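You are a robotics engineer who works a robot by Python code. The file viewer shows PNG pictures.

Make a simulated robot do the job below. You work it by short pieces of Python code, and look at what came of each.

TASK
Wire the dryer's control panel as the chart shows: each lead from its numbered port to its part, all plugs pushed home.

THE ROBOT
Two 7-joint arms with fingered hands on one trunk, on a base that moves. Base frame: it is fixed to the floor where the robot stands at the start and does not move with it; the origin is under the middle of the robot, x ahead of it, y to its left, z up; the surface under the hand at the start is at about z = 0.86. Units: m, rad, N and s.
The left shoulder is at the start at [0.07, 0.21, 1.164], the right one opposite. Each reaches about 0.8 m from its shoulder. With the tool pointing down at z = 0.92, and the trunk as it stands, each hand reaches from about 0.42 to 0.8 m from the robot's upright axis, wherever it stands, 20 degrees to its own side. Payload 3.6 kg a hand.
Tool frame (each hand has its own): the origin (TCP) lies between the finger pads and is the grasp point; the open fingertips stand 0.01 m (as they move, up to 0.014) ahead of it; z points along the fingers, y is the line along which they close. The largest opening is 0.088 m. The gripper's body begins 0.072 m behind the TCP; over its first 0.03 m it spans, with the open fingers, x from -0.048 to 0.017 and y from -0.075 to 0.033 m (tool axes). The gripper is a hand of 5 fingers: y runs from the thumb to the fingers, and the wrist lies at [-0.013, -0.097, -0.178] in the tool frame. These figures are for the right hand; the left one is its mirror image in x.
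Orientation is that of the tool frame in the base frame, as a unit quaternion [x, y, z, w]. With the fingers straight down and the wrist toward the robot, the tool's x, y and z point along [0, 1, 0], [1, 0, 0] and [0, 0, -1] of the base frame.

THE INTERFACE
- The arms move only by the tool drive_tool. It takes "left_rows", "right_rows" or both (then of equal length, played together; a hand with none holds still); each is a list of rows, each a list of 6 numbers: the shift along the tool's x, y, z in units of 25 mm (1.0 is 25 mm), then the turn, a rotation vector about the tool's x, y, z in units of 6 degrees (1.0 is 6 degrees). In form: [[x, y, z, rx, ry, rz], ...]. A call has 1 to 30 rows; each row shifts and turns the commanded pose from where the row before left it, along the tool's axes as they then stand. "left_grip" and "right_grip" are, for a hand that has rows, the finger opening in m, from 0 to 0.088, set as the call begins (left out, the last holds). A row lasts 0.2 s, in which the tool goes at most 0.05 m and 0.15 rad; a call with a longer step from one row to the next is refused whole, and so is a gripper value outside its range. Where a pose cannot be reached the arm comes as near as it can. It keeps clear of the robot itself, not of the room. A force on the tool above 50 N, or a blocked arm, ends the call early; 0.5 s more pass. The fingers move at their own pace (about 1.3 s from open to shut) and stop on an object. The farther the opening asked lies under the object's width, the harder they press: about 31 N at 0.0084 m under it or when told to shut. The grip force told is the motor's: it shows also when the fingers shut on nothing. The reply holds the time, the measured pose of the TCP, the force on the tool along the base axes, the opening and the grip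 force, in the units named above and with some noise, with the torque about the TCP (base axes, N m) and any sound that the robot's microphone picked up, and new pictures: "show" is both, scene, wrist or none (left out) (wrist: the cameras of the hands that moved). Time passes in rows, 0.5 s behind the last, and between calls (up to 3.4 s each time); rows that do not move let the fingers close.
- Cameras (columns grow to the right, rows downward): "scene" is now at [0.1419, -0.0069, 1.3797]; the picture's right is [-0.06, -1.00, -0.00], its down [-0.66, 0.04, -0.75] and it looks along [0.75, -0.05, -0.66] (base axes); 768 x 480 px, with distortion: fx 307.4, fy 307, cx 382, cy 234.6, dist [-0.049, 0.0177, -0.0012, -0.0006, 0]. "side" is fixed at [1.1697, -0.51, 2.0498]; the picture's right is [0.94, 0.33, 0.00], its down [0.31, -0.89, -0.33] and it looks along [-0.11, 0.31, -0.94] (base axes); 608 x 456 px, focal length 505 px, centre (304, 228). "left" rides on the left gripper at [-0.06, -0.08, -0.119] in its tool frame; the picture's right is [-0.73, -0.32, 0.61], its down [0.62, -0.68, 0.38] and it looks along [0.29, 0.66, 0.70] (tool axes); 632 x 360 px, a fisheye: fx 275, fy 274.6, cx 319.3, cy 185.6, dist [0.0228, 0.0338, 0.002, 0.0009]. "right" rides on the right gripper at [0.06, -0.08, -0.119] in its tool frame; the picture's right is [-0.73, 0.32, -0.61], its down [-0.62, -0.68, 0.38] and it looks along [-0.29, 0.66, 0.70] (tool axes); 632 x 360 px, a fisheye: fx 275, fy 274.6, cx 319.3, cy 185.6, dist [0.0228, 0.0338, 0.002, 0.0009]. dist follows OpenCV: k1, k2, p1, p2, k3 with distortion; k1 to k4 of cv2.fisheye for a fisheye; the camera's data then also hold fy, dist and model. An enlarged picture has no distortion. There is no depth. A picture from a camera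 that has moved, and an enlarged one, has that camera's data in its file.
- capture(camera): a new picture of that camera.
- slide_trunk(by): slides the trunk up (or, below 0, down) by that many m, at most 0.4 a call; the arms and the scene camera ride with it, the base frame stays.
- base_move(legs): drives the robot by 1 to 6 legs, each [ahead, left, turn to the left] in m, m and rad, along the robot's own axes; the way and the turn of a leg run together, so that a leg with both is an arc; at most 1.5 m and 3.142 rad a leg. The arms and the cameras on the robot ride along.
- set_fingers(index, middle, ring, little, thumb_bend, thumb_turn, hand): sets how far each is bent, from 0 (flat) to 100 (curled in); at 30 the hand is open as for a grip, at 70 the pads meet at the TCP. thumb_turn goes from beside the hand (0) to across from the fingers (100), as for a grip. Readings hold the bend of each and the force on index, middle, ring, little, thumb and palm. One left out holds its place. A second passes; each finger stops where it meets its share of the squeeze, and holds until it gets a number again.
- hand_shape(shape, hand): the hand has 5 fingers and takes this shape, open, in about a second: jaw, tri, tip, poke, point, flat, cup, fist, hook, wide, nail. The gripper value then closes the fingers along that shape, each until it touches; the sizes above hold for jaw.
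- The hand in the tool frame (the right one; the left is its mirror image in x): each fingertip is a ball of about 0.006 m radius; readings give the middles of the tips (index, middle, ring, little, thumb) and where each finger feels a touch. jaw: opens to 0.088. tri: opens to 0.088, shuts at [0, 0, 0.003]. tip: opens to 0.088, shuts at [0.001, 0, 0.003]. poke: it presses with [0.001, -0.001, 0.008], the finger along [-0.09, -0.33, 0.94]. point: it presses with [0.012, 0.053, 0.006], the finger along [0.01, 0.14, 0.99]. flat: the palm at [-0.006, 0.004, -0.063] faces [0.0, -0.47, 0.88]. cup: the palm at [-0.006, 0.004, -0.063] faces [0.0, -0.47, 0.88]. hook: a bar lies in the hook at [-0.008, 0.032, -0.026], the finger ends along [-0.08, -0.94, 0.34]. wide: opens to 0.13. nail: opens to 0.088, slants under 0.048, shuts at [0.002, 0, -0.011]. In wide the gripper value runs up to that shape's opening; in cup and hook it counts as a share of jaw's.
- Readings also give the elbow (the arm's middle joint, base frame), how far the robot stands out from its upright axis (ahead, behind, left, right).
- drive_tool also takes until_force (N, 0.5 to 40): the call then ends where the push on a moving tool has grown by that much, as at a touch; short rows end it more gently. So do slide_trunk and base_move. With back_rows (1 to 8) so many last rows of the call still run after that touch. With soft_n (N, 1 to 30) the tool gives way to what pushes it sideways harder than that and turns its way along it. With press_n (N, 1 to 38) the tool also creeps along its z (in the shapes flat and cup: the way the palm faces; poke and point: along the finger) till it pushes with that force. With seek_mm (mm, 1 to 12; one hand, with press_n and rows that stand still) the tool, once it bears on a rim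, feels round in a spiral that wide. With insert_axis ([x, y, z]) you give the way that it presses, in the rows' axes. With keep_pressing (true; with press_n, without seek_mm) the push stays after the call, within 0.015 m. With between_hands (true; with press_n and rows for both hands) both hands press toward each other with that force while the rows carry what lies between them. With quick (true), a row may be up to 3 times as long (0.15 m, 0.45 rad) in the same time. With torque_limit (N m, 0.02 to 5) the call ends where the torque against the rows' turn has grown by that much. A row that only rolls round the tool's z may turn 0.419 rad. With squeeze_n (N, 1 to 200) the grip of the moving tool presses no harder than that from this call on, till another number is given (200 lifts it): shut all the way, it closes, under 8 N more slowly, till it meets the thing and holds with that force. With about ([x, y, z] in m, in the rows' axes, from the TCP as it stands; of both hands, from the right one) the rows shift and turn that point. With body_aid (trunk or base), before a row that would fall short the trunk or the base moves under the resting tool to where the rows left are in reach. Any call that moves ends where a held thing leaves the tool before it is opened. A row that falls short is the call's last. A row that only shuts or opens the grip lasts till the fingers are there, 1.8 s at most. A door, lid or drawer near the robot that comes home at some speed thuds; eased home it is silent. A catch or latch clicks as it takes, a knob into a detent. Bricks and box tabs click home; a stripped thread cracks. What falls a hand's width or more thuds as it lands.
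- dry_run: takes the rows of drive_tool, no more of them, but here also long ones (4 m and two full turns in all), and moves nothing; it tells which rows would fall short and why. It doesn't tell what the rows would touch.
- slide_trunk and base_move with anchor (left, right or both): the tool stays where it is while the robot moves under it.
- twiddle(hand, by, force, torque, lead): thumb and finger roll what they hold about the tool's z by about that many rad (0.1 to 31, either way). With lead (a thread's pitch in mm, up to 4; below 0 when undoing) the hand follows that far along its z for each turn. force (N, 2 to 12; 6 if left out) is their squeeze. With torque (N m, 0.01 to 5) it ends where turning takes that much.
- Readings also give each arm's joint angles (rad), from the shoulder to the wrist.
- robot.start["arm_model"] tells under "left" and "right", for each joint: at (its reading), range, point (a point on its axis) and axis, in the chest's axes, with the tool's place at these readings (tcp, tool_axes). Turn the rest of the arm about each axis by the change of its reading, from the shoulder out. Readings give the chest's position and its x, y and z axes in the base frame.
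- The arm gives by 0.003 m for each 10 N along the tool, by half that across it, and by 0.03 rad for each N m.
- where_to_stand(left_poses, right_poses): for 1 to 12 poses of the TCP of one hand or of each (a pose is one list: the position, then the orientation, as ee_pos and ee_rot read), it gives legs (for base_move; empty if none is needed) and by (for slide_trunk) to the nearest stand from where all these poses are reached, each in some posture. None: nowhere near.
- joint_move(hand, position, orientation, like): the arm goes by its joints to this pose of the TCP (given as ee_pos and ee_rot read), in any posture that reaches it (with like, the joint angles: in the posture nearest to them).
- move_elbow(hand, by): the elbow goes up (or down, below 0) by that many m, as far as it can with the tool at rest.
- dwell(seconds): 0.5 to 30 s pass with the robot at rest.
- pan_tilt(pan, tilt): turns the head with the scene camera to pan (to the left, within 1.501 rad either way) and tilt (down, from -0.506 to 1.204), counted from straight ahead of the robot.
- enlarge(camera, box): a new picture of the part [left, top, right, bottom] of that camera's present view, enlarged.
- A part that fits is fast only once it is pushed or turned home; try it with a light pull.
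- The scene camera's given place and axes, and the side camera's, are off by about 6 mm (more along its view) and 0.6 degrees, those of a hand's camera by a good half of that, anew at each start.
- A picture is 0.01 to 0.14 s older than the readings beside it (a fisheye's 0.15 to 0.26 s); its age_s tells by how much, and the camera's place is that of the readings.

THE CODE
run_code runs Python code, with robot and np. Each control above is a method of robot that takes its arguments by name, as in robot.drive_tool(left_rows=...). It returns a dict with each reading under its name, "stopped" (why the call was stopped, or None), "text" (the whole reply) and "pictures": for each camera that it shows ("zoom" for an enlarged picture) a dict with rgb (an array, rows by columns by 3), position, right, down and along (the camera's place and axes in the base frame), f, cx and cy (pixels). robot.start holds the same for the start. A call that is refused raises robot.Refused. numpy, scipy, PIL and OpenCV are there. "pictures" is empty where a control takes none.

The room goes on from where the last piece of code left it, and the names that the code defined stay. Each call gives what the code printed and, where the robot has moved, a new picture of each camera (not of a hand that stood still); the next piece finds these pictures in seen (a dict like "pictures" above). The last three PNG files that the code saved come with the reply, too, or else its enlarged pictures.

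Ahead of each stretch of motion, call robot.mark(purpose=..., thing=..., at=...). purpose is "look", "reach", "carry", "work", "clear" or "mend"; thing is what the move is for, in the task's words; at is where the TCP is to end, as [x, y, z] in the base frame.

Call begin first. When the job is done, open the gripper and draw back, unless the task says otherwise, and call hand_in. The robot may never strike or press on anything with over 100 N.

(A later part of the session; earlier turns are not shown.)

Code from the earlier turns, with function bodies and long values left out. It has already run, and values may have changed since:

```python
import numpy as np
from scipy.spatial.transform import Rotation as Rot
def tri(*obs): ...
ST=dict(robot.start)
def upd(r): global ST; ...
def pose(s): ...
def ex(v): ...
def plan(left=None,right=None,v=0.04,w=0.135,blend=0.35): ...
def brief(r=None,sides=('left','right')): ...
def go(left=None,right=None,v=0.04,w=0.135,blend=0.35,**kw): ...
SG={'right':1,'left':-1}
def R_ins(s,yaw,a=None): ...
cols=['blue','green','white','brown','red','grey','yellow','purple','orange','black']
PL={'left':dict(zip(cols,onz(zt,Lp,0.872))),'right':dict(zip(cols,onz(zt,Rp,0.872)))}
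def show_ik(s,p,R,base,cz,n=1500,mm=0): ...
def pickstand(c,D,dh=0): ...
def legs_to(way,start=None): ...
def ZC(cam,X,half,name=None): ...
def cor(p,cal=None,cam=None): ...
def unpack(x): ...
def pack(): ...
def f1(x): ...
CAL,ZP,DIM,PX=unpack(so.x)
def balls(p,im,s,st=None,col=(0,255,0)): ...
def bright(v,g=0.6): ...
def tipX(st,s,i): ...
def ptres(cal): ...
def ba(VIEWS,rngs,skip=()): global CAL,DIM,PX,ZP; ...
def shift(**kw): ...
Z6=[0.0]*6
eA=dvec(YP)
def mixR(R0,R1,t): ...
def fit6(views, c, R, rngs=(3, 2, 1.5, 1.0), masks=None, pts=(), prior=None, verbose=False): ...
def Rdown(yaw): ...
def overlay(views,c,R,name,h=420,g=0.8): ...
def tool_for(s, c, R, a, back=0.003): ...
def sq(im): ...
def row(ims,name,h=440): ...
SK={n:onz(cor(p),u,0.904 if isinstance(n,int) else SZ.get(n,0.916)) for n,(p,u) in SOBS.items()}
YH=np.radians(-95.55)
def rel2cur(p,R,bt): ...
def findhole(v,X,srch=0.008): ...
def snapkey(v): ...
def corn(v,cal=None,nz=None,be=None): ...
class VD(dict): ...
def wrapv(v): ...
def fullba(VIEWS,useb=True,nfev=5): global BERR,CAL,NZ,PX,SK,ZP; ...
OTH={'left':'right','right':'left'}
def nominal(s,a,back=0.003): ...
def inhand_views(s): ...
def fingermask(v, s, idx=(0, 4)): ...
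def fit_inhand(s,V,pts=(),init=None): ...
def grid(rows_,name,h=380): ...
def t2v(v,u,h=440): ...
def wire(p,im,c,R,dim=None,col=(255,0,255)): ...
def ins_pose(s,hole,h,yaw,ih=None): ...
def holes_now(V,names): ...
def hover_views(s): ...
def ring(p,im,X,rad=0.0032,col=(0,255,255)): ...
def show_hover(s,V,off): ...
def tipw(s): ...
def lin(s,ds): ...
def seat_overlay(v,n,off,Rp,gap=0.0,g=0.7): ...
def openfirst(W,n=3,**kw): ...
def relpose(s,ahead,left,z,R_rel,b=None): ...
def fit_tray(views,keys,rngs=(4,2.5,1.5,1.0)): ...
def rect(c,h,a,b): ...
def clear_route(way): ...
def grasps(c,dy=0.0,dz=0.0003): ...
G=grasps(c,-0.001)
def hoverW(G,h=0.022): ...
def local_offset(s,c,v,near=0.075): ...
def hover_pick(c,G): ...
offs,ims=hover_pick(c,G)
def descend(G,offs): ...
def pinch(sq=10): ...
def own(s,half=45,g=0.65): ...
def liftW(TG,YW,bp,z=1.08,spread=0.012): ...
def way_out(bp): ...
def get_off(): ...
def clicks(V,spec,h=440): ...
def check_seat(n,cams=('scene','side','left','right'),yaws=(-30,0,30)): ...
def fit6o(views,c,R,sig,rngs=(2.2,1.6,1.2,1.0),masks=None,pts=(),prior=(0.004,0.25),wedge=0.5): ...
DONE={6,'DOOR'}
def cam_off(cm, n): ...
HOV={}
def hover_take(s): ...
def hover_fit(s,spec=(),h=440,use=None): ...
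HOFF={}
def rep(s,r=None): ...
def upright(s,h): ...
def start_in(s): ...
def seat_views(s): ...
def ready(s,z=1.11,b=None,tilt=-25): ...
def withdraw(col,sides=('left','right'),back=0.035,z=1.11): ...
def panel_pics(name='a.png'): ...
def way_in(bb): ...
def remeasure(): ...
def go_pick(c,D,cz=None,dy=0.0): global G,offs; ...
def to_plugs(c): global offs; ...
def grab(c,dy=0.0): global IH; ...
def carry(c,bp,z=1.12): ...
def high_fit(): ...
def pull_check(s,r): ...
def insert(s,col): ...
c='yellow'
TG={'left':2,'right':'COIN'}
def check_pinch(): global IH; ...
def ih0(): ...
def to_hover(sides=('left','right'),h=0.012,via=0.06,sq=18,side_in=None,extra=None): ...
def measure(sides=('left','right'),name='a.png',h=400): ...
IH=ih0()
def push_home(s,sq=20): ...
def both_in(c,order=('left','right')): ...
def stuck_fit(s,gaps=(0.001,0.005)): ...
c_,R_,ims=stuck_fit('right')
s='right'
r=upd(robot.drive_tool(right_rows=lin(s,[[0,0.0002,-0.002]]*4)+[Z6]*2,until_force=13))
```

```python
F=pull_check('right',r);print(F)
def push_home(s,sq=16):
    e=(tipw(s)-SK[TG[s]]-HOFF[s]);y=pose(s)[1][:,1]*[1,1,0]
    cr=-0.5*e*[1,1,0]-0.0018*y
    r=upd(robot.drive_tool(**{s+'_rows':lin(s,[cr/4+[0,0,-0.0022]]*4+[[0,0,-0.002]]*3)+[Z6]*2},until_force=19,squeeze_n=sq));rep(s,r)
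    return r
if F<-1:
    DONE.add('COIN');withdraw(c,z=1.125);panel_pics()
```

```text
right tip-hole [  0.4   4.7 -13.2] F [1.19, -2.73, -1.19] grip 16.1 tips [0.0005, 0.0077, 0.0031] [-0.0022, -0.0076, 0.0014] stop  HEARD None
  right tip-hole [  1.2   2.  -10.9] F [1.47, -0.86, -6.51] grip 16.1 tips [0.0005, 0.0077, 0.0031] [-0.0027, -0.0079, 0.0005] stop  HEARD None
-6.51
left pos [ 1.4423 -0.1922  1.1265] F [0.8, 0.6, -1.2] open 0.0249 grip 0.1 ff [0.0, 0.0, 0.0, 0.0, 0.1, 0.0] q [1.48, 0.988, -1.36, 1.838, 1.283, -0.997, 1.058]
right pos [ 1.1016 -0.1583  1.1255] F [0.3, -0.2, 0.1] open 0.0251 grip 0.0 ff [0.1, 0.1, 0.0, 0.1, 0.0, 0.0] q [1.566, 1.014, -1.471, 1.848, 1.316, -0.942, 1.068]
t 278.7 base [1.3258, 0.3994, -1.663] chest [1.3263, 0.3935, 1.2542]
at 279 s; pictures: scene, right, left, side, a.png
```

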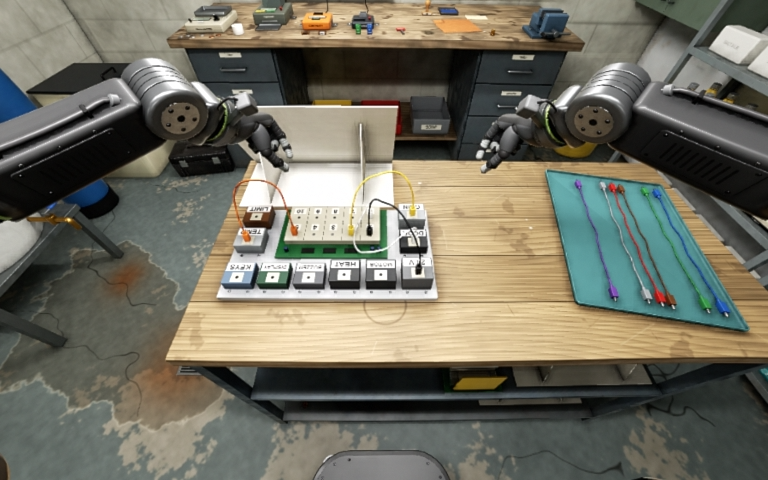

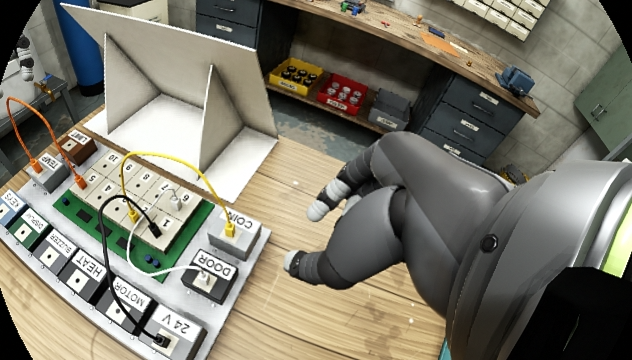

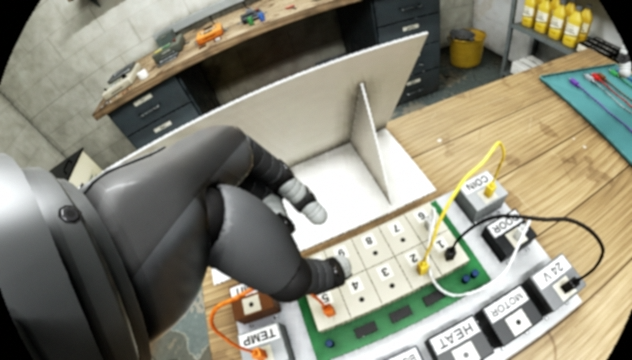

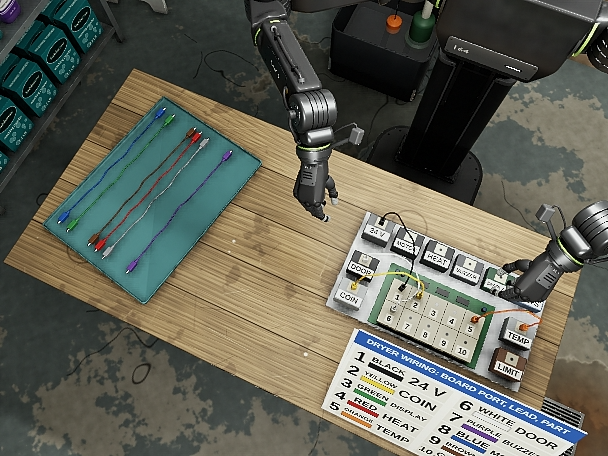

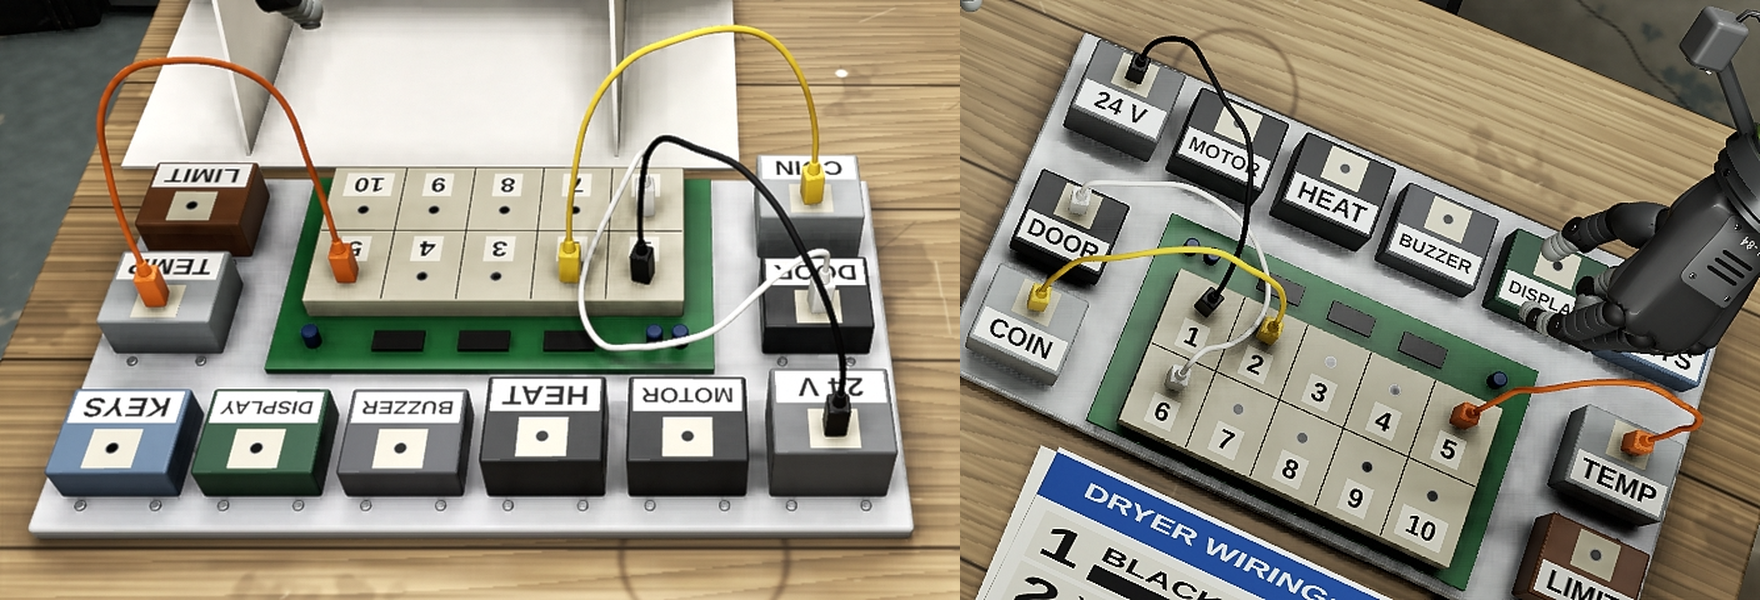

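```python
V=HOV['left'];st=V[0]['st'];Rl=Rot.from_quat(st['left_ee_rot']).as_matrix();pl=np.array(st['left_ee_pos'])
def pv_(v): return cor(dict(v,position=v['position']-v['off']+V[0]['off']))
X,res=tri((pv_(V[1]),t2v(V[1],(107,117),400)),(pv_(V[2]),t2v(V[2],(29,75),400)));print('mid DIP disc',(X-pl)@Rl,res,st['left_fingertips'])
im1=remeasure()
for s in SG:
    o=sorted([(PX[s,c_][:2]@eA[:2],c_) for c_ in cols if (s,c_) in PX]);print(s,[(b_[1],round((b_[0]-a_[0])*1000,1)) for a_,b_ in zip(o[:-1],o[1:])])
pl2=pose('left')[0];pr2=pose('right')[0]
grid([im1,[ZC('scene',pl2+[0.02,0,0.02],32),ZC('side',pl2+[0.02,0,0.02],36),ZC('scene',pr2+[-0.02,0,0.02],32),ZC('side',pr2+[-0.02,0,0.02],36)]],'a.png',440)
```

```text
mid DIP disc [ 0.0042 -0.0037 -0.0319] [0.0001 0.0001] [[-0.0019, 0.0092, 0.0037], [0.0063, -0.0021, -0.049], [0.021, -0.0042, -0.0546], [0.0308, -0.0039, -0.0591], [0.0003, -0.0093, 0.0021]]
('right', 'blue') moved [ 0. -0.] hd -106.5; ('right', 'green') moved [0. 0.] hd -106.5; ('right', 'brown') moved [-0.  0.] hd -106.7; ('right', 'red') moved [ 0. -0.] hd -106.4; ('right', 'grey') moved [0. 0.] hd -106.4; ('right', 'purple') moved [ 5.  -0.9] hd -104.4; ('left', 'blue') moved [-0.1  0.1] hd 72.9; ('left', 'green') moved [-0.  0.] hd 72.5; ('left', 'brown') moved [0.1 0. ] hd 72.4; ('left', 'red') moved [-0.  0.] hd 73.1; ('left', 'grey') moved [-0.  0.] hd 73.2; ('left', 'purple') moved [3.5 1.5] hd 73.7; 
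right [('green', np.float64(32.8)), ('brown', np.float64(68.2)), ('red', np.float64(23.5)), ('grey', np.float64(27.8)), ('purple', np.float64(66.7))]
left [('green', np.float64(33.6)), ('brown', np.float64(71.3)), ('red', np.float64(20.7)), ('grey', np.float64(27.8)), ('purple', np.float64(66.9))]
at 279 s; pictures: a.png
```

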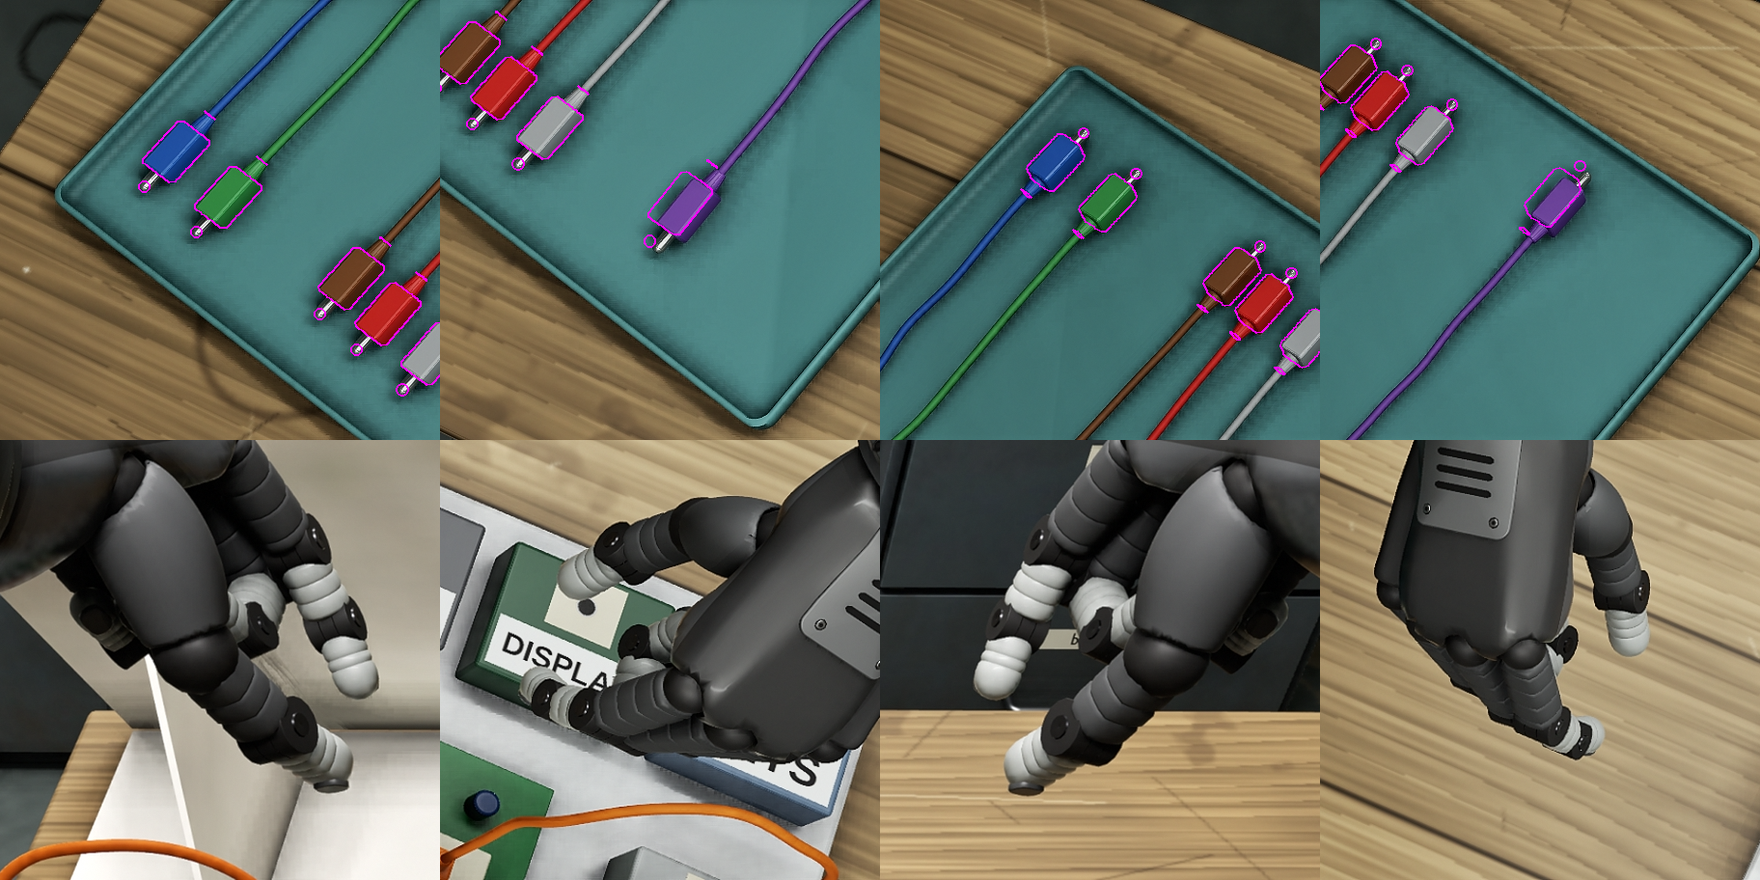

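```python
def to_plugs(c,op=0.02):
    global offs
    H={s:[(G[s][0]+[0,0,0.075],mixR(G[s][1],pose(s)[1],0.25)),(G[s][0]+[0,0,0.022],G[s][1])] for s in SG}
    d=robot.dry_run(**plan(**{s:H[s]+[G[s]] for s in SG}))['text'];assert d.startswith('every'),d
    r=go(**H,left_grip=op,right_grip=op);brief(r)
    offs,ims=hover_pick(c,G);print({s:(ST[s+'_fingertips'][0],ST[s+'_fingertips'][4]) for s in SG});return ims
def go_pick(c,D,cz=None,dy=0.0,op=0.02):
    global G,offs
    bb=pickstand(c,D);way=way_in(bb);cl=clear_route(way);print(np.round(bb,3),cl);assert min(cl['leg'],cl['shelf'],cl['tub'])>0.03
    G=grasps(c,dy,0.0008)
    robot.mark(purpose='reach',thing=c+' lead',at=G['right'][0].tolist())
    r=upd(robot.base_move(legs=legs_to(way)));print(r['stopped'],ST['robot x, y, heading'],r.get('heard'));assert not r['stopped']
    if cz and abs(cz-ST['chest position'][2])>0.015: r=upd(robot.slide_trunk(by=cz-ST['chest position'][2]))
    return to_plugs(c,op)
tr=[ZC('side',PL[s]['purple'],30) for s in SG];fit_tray(tr,[(s,'purple') for s in SG],(6,4,2.5,1.5,1));print()
c='red'
for D,cz_ in((0.6,1.31),(0.585,1.33)):
    bb=pickstand(c,D);print(np.round(bb,3),clear_route(way_in(bb)));show_ik('right',*grasps(c)['right'],bb,cz_,300)
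bp=(1.43,0.365,YH)
print('port 4');show_ik('left',SK[4]+[0,0,0.02],R_ins('left',YH-np.radians(30),np.radians(42)),bp,1.31,400)
```

```text
('right', 'purple') moved [ 4.5 -1.5] hd -105.4; ('left', 'purple') moved [ 4.  -3.5] hd 72.9; 
[ 0.057  0.009 -0.288] {'leg': 0.123, 'tub': 0.169, 'shelf': 0.051, 'top': 0.099}
   elbow [ 0.23 -0.22  1.05] m 0.24 [ 0.48 -0.11 -0.37  1.02 -0.86 -1.17  0.33]
   elbow [ 0.25 -0.28  1.08] m 0.07 [ 0.64  0.11 -0.88  1.02 -0.44 -1.34  0.57]
   elbow [ 0.32 -0.32  1.17] m 0.07 [ 1.14  0.19 -1.95  1.02  0.42 -1.35  1.11]
   elbow [ 0.34 -0.3   1.21] m 0.19 [ 1.31  0.08 -2.35  1.02  0.74 -1.23  1.3 ]
   elbow [ 0.35 -0.28  1.23] m 0.04 [ 1.37  0.   -2.53  1.02  0.89 -1.16  1.37]
   elbow [ 0.23 -0.22  1.05] m 0.21 [ 0.49 -0.08 -0.42  1.02  2.32  1.19 -2.79]
   elbow [ 0.25 -0.28  1.08] m 0.07 [ 0.64  0.11 -0.87  1.02  2.7   1.34 -2.57]
   elbow [ 0.31 -0.32  1.16] m 0.05 [ 1.09  0.21 -1.84  1.02 -2.81  1.37 -2.08]
   elbow [ 0.34 -0.3   1.22] m 0.19 [ 1.32  0.07 -2.37  1.02 -2.38  1.22 -1.83]
   elbow [ 0.35 -0.28  1.23] m 0.03 [ 1.38  0.   -2.53  1.02 -2.25  1.16 -1.77]
[ 0.071  0.005 -0.288] {'leg': 0.111, 'tub': 0.169, 'shelf': 0.061, 'top': 0.091}
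   elbow [ 0.24 -0.22  1.07] m 0.27 [ 0.43 -0.11 -0.36  1.02 -0.9  -1.14  0.37]
   elbow [ 0.24 -0.26  1.08] m 0.14 [ 0.52  0.04 -0.68  1.02 -0.63 -1.27  0.51]
   elbow [ 0.32 -0.32  1.17] m 0.05 [ 1.05  0.21 -1.85  1.02  0.3  -1.37  1.1 ]
   elbow [ 0.35 -0.3   1.22] m 0.16 [ 1.25  0.1  -2.3   1.02  0.66 -1.26  1.32]
   elbow [ 0.36 -0.29  1.23] m 0.14 [ 1.29  0.05 -2.43  1.02  0.76 -1.21  1.37]
   elbow [ 0.24 -0.22  1.07] m 0.25 [ 0.44 -0.08 -0.42  1.02  2.29  1.17 -2.75]
   elbow [ 0.25 -0.27  1.08] m 0.12 [ 0.54  0.07 -0.76  1.02  2.57  1.29 -2.6 ]
   elbow [ 0.34 -0.31  1.2 ] m 0.10 [ 1.18  0.15 -2.13  1.02 -2.62  1.31 -1.9 ]
port 4
   elbow [1.71 0.04 1.12] m 0.56 [ 0.83  0.4  -1.    0.91  1.83 -0.85 -0.34]
   elbow [1.72 0.02 1.17] m 0.39 [ 1.07  0.46 -1.6   0.91 -0.68  0.65  2.61]
   elbow [1.71 0.   1.2 ] m 0.59 [ 1.2   0.44 -1.91  0.91 -0.27  0.59  2.41]
   elbow [ 1.69 -0.01  1.23] m 0.26 [ 1.35  0.36 -2.31  0.91  0.32  0.6   2.11]
   elbow [1.65 0.07 1.08] m 0.22 [ 0.64  0.14 -0.27  0.91 -1.96  1.18  2.78]
   elbow [1.72 0.03 1.15] m 0.69 [ 0.96  0.45 -1.34  0.91  2.17 -0.73 -0.42]
   elbow [1.72 0.01 1.18] m 0.34 [ 1.09  0.46 -1.64  0.91  2.52 -0.64 -0.56]
   elbow [ 1.69 -0.01  1.23] m 0.11 [ 1.37  0.34 -2.35  0.91 -2.76 -0.6  -1.06]
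at 279 s; pictures: 759_zoom.png, 761_zoom.png
```

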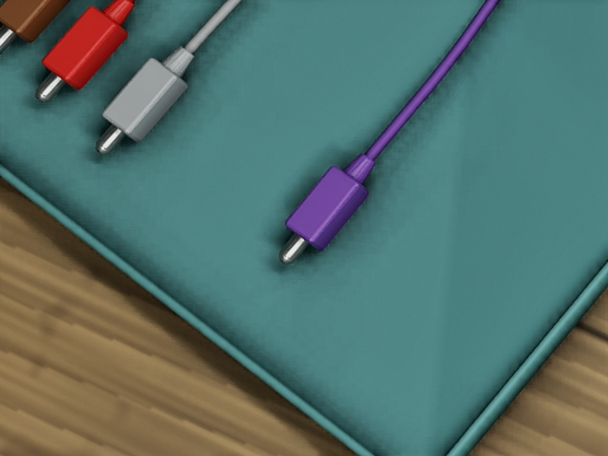

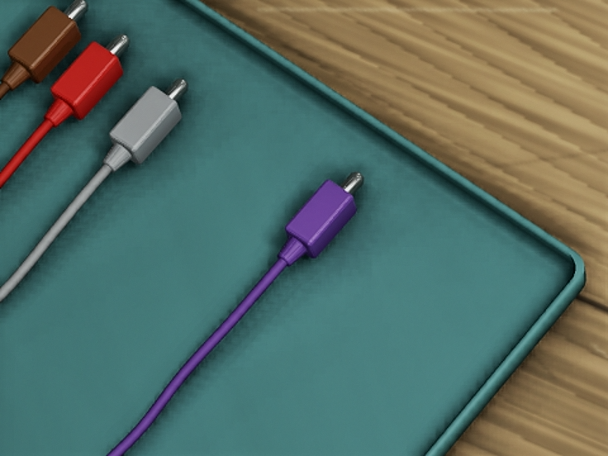

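```python
ims=remeasure();grid([ims[:2],ims[2:]],'a.png',450)
```

```text
('right', 'blue') moved [-0.  0.] hd -106.5; ('right', 'green') moved [ 0. -0.] hd -106.6; ('right', 'brown') moved [ 0. -0.] hd -106.7; ('right', 'red') moved [-0.  0.] hd -106.4; ('right', 'grey') moved [-0. -0.] hd -106.4; ('right', 'purple') moved [-0.1  0. ] hd -105.4; ('left', 'blue') moved [-0.  0.] hd 72.8; ('left', 'green') moved [ 0. -0.] hd 72.5; ('left', 'brown') moved [0. 0.] hd 72.5; ('left', 'red') moved [0. 0.] hd 73.2; ('left', 'grey') moved [ 0. -0.] hd 73.3; ('left', 'purple') moved [-0.1  0.1] hd 72.8;
at 279 s; pictures: a.png
```

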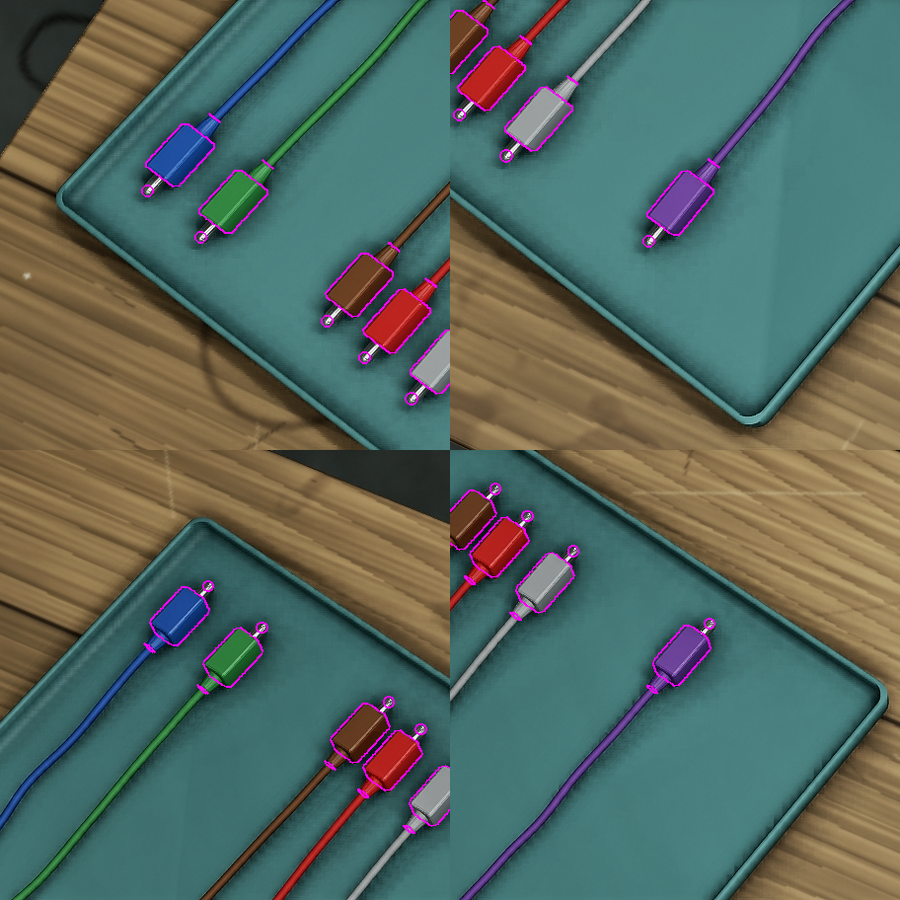

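```python
print({k:np.round(v,4).tolist() for k,v in PX.items()})
panel_pics('a.png')
```

```text
{('right', 'blue'): [0.4605, -0.3018, -1.8583], ('right', 'green'): [0.4915, -0.313, -1.8598], ('right', 'brown'): [0.5581, -0.3284, -1.8618], ('right', 'red'): [0.5799, -0.3374, -1.8577], ('right', 'grey'): [0.6061, -0.3468, -1.8571], ('right', 'purple'): [0.6768, -0.3599, -1.8388], ('left', 'blue'): [0.5644, 0.0504, 1.2714], ('left', 'green'): [0.5961, 0.0389, 1.2662], ('left', 'brown'): [0.6655, 0.0225, 1.2656], ('left', 'red'): [0.6848, 0.0145, 1.2781], ('left', 'grey'): [0.711, 0.0049, 1.2789], ('left', 'purple'): [0.7818, -0.0083, 1.2707]}
at 279 s; pictures: a.png
```

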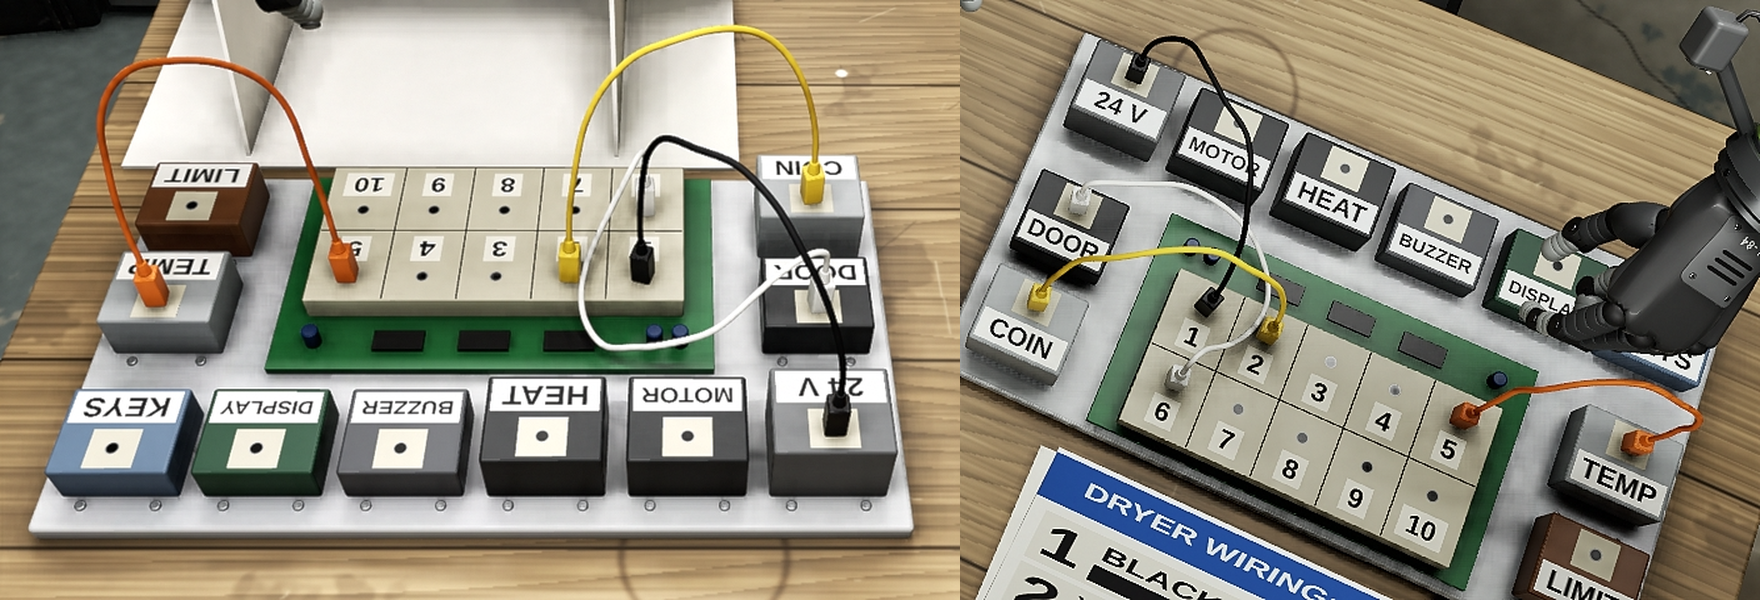

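```python
c='red';dy=0.0
ims=go_pick(c,0.6,1.31,0.002,op=0.016);grid([ims],'a.png',600)
print(ST['chest position'])
```

```text
[ 0.057  0.009 -0.288] {'leg': 0.123, 'tub': 0.169, 'shelf': 0.051, 'top': 0.099}
None [0.0945, -0.0054, -0.269] None
left pos [0.6869 0.0083 0.8962] F [-0.5, -1.5, -0.6] open 0.0142 grip 0.1 ff [0.0, 0.0, 0.0, 0.0, 0.0, 0.0] q [1.372, 0.192, -2.265, 1.344, 0.632, -1.424, 1.372]
right pos [ 0.5825 -0.3339  0.8955] F [-0.1, 0.0, 0.0] open 0.0143 grip 0.0 ff [0.1, 0.0, 0.1, 0.0, 0.0, 0.0] q [1.408, 0.202, -2.328, 1.382, 0.688, -1.421, 1.435]
t 292.3 base [0.0945, -0.0054, -0.269] chest [0.1012, -0.0076, 1.3105]
left offset [-0.2 -0.  -0.1] to go [ -1.9   0.7 -23.7]
right offset [-0.4  2.6 -1. ] to go [  0.4   3.4 -23.9]
{'right': ([-0.0004, 0.0145, 0.003], [0.0002, -0.0151, 0.0027]), 'left': ([0.0002, 0.0127, 0.0029], [0.0, -0.014, 0.0027])}
[0.1012, -0.0076, 1.3105]
at 292 s; pictures: scene, right, left, side, a.png
```

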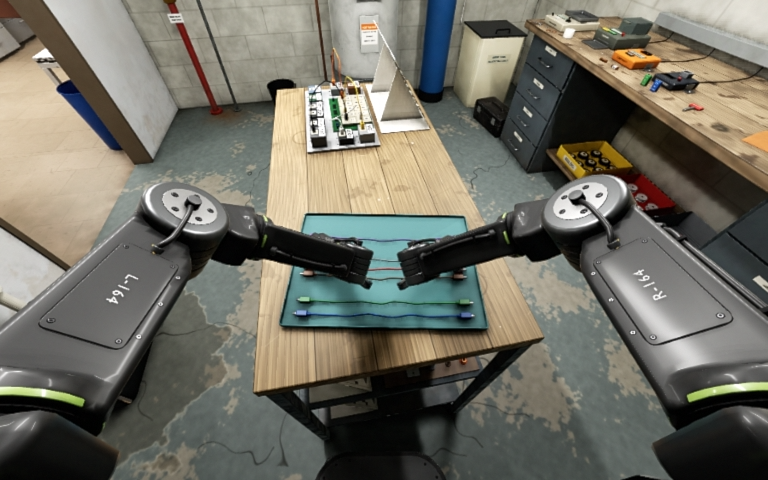

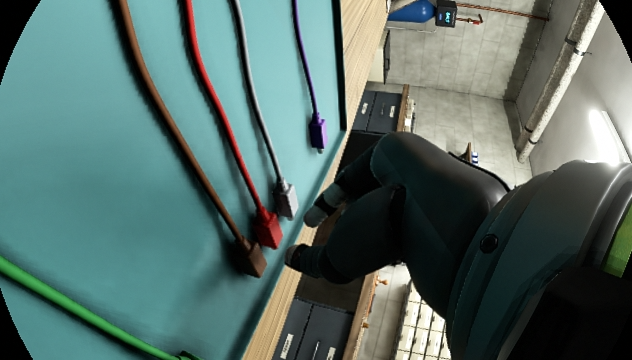

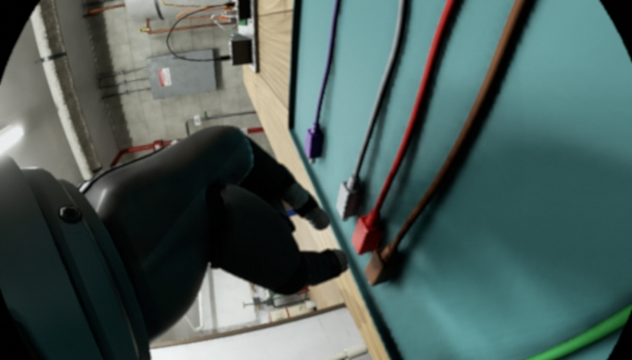

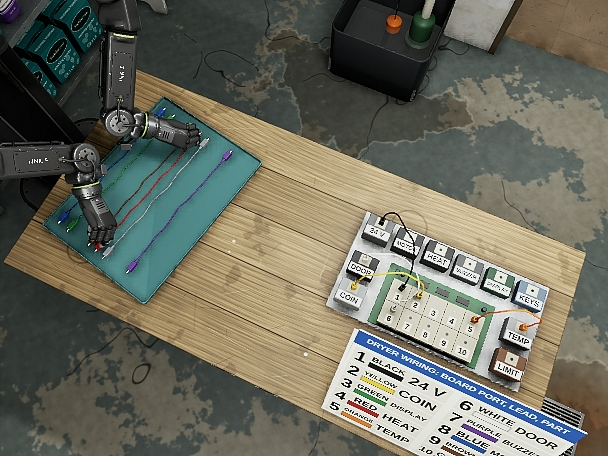

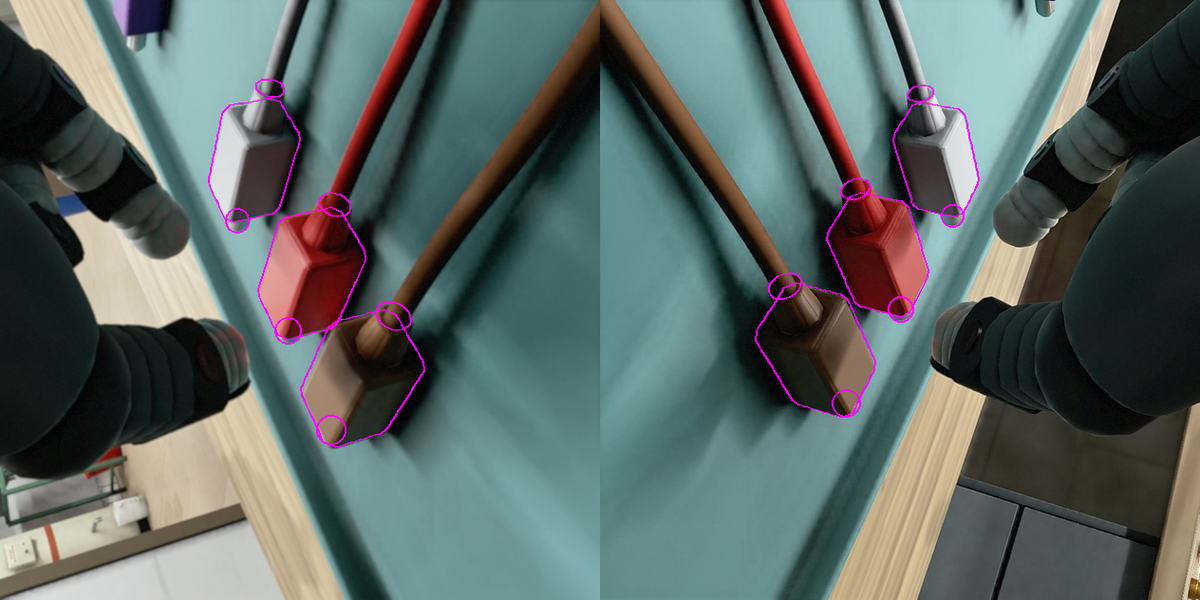

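```python
TG={'left':4,'right':'HEAT'};YW={'left':YH-np.radians(30),'right':YH};bp=(1.43,0.365,YH)
ok=grab(c,0.0011);print(ok)
grid([[bright(ZC(s,PL[s][c]+[0,0,0.005],70),0.7) for s in('left','right')]],'a.png',600)
```

```text
right left to go [ -0.3  -0.9 -10.7] F [0.0, 0.1, -0.2] ff [0.1, 0.0, 0.1, 0.0, 0.0, 0.1]
left left to go [  1.9  -1.1 -10.6] F [0.6, 0.1, 3.1] ff [0.1, 0.0, 0.0, 0.1, 2.5, 0.0]
stop stopped in row 5 (left hand): the force on the tool changed by as much as was asked; the commanded pose now lies on the row's line, as far along as the tool got
NOT DOWN
False
at 294 s; pictures: scene, right, left, side, a.png
```

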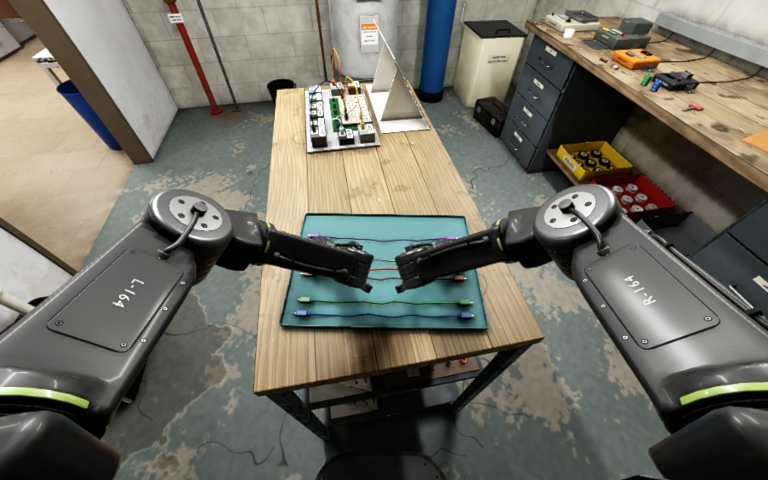

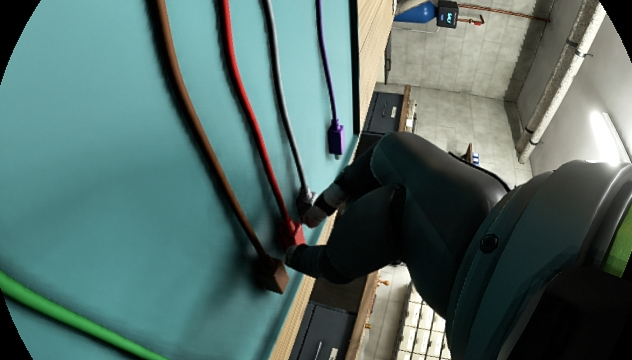

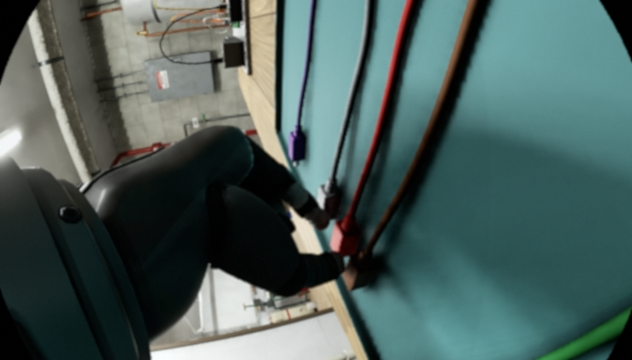

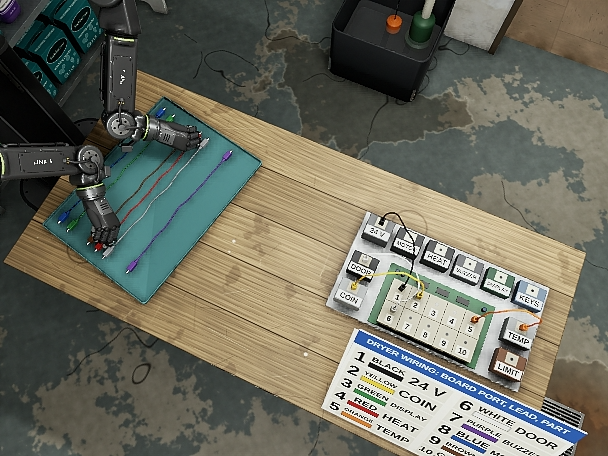

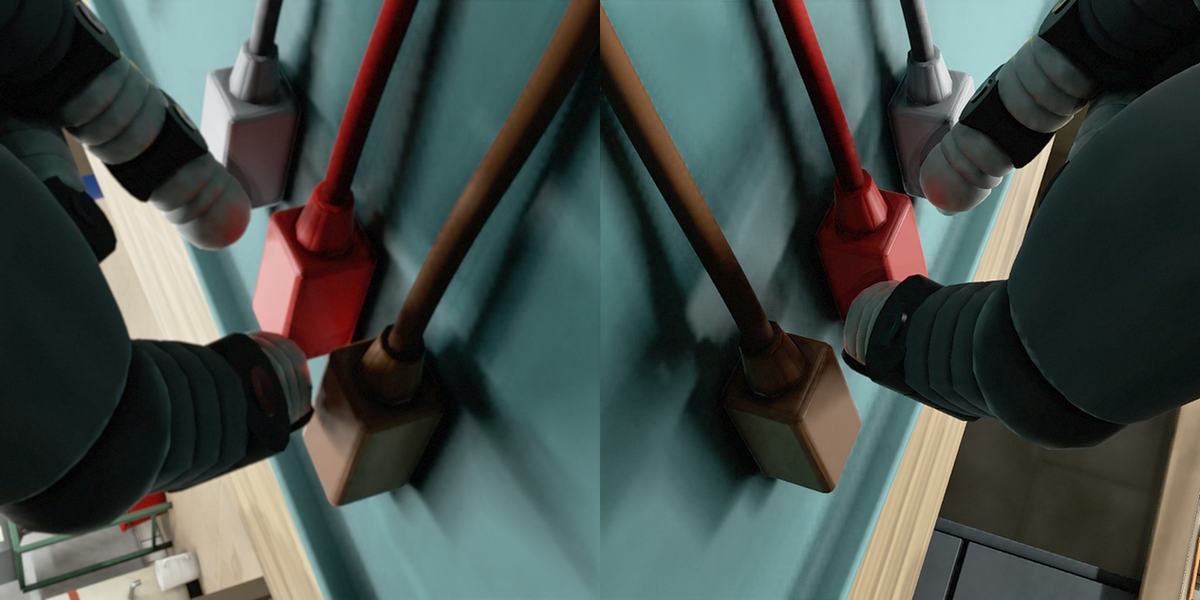

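```python
o2={s:offs[s]+0.0011*G[s][1][:,1] for s in SG}
yl=G['left'][1][:,1]
print({k:v for k,v in ST.items() if 'touch' in k})
r=upd(robot.drive_tool(left_rows=lin('left',[-0.003*yl,-0.0035*yl+[0,0,-0.0003]]),right_rows=lin('right',[(G['right'][0]+o2['right']-pose('right')[0])/3]*2)))
brief(r)
grid([[bright(ZC(s,PL[s][c]+[0,0,0.005],70),0.7) for s in('left','right')]],'a.png',600)
```

```text
{'left_touch': [None, None, None, None, [-0.0013, -0.0172, 0.0103]], 'right_touch': [[0.0, 0.0062, 0.0038], None, None, None, [-0.0023, -0.0039, 0.0021]]}
left pos [0.6785 0.0112 0.8854] F [1.5, -0.1, 4.6] open 0.0148 grip 0.1 ff [0.1, 0.0, 0.0, 0.0, 4.0, 0.0] q [1.344, 0.194, -2.264, 1.342, 0.611, -1.426, 1.379]
right pos [ 0.5834 -0.3306  0.8762] F [-0.3, 0.2, 0.7] open 0.0143 grip 0.0 ff [0.2, 0.1, 0.0, 0.0, 0.1, 0.1] q [1.353, 0.176, -2.321, 1.302, 0.675, -1.395, 1.421]
t 295.0 base [0.0945, -0.0054, -0.269] chest [0.1007, -0.0076, 1.3105]
at 295 s; pictures: scene, right, left, side, a.png
```

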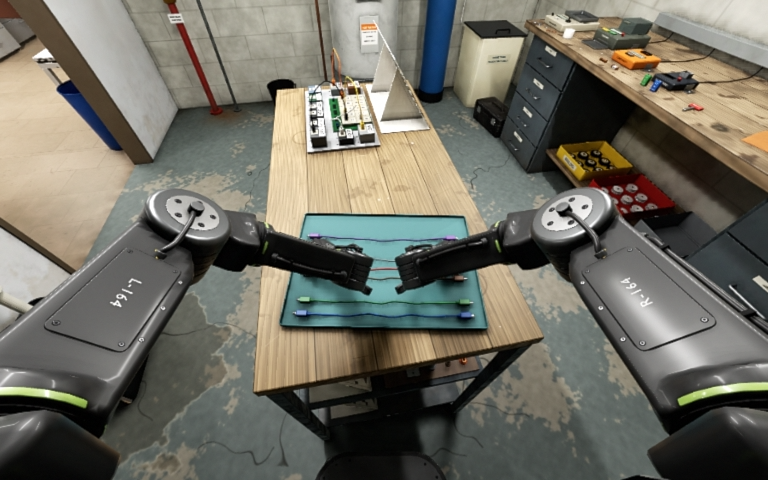

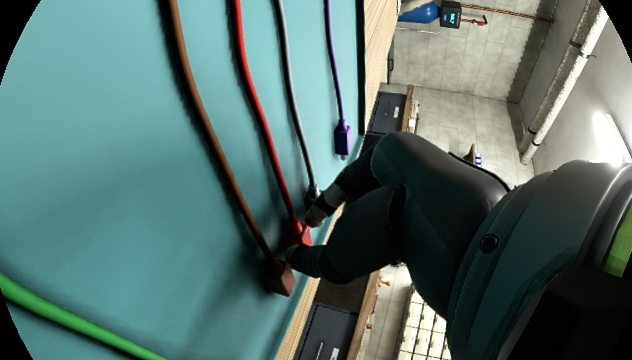

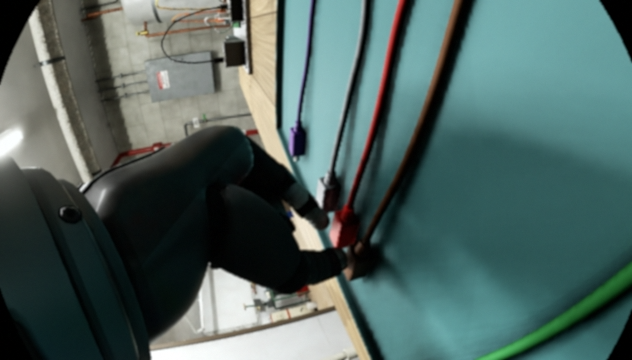

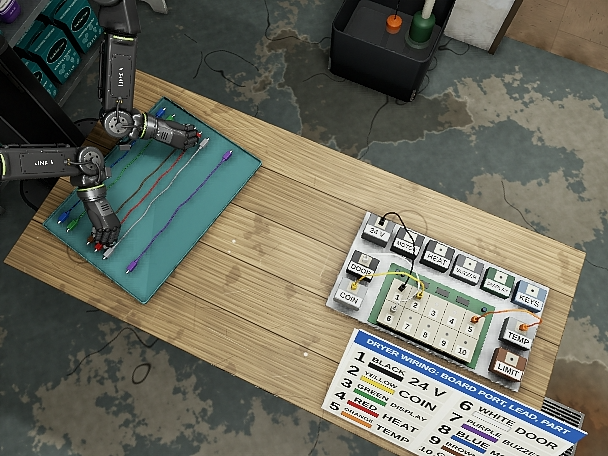

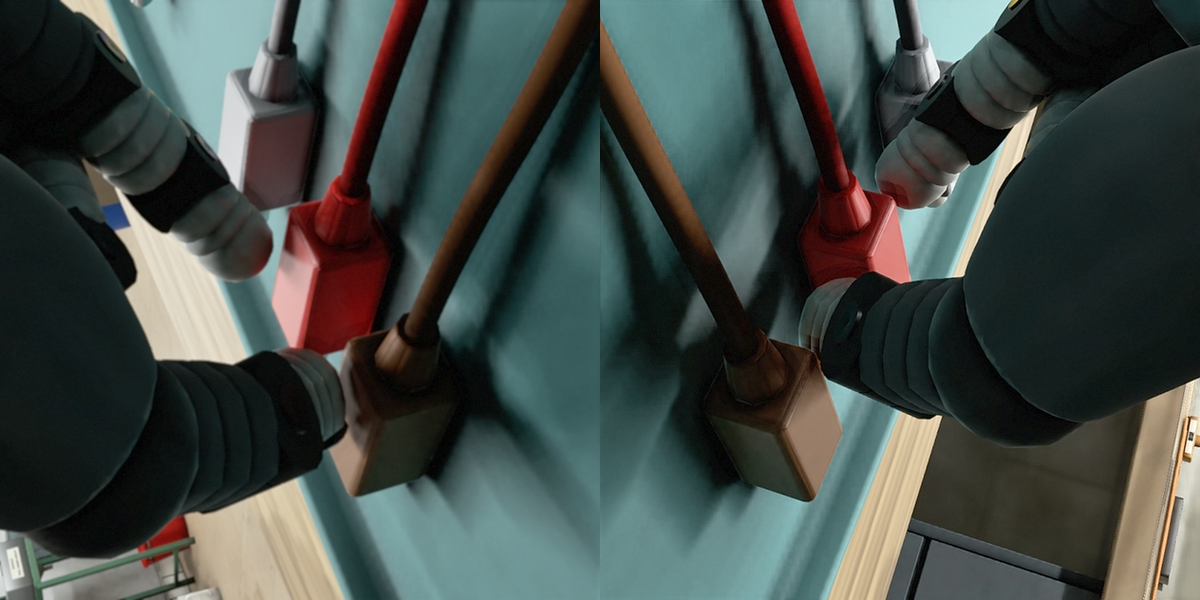

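```python
T=G['left'][0]+o2['left']
pts=[pose('left')[0]]+[T+yl*a/1000+[0,0,b/1000] for a,b in[(-4,12.2),(1.2,12.2),(1.2,10.5),(1.2,9.2),(0.8,8.9),(-2.5,7.8),(-2.5,4),(-1.8,0.3)]]
dr=G['right'][0]+o2['right']-pose('right')[0]-0.001*G['right'][1][:,1]
r=upd(robot.drive_tool(left_rows=lin('left',np.diff(pts,axis=0)),right_rows=lin('right',[dr/8]*8),until_force=3))
brief(r);print(r['stopped'],{k:v for k,v in ST.items() if 'touch' in k})
for s in SG: print(s,'to go (y,z)',((G[s][0]+o2[s]-pose(s)[0])@G[s][1][:,1]*1000).round(1),((G[s][0]+o2[s]-pose(s)[0])[2]*1000).round(1))
grid([[bright(ZC(s,PL[s][c]+[0,0,0.005],70),0.7) for s in('left','right')]],'a.png',600)
```

```text
STOPPED stopped in row 5 (left hand): the force on the tool changed by as much as was asked; the commanded pose now lies on the row's line, as far along as the tool got
left pos [0.6867 0.0091 0.8844] F [0.1, 0.5, 2.4] open 0.0163 grip 0.0 ff [0.0, 0.0, 0.1, 0.0, 3.4, 0.0] q [1.337, 0.182, -2.253, 1.297, 0.62, -1.408, 1.346]
right pos [ 0.5841 -0.33    0.8743] F [-0.6, -0.3, 1.0] open 0.0143 grip 0.0 ff [0.1, 0.0, 0.0, 0.0, 0.1, 0.0] q [1.347, 0.176, -2.321, 1.299, 0.672, -1.393, 1.422]
t 296.4 base [0.0945, -0.0053, -0.269] chest [0.1007, -0.0072, 1.3104]
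stopped in row 5 (left hand): the force on the tool changed by as much as was asked; the commanded pose now lies on the row's line, as far along as the tool got {'left_touch': [None, None, None, None, [-0.0044, -0.0159, 0.0098]], 'right_touch': [[0.0, 0.0062, 0.0038], None, None, None, [-0.0023, -0.0039, 0.0021]]}
right to go (y,z) 0.1 -2.7
left to go (y,z) -0.4 -11.9
at 297 s; pictures: scene, left, side, a.png
```

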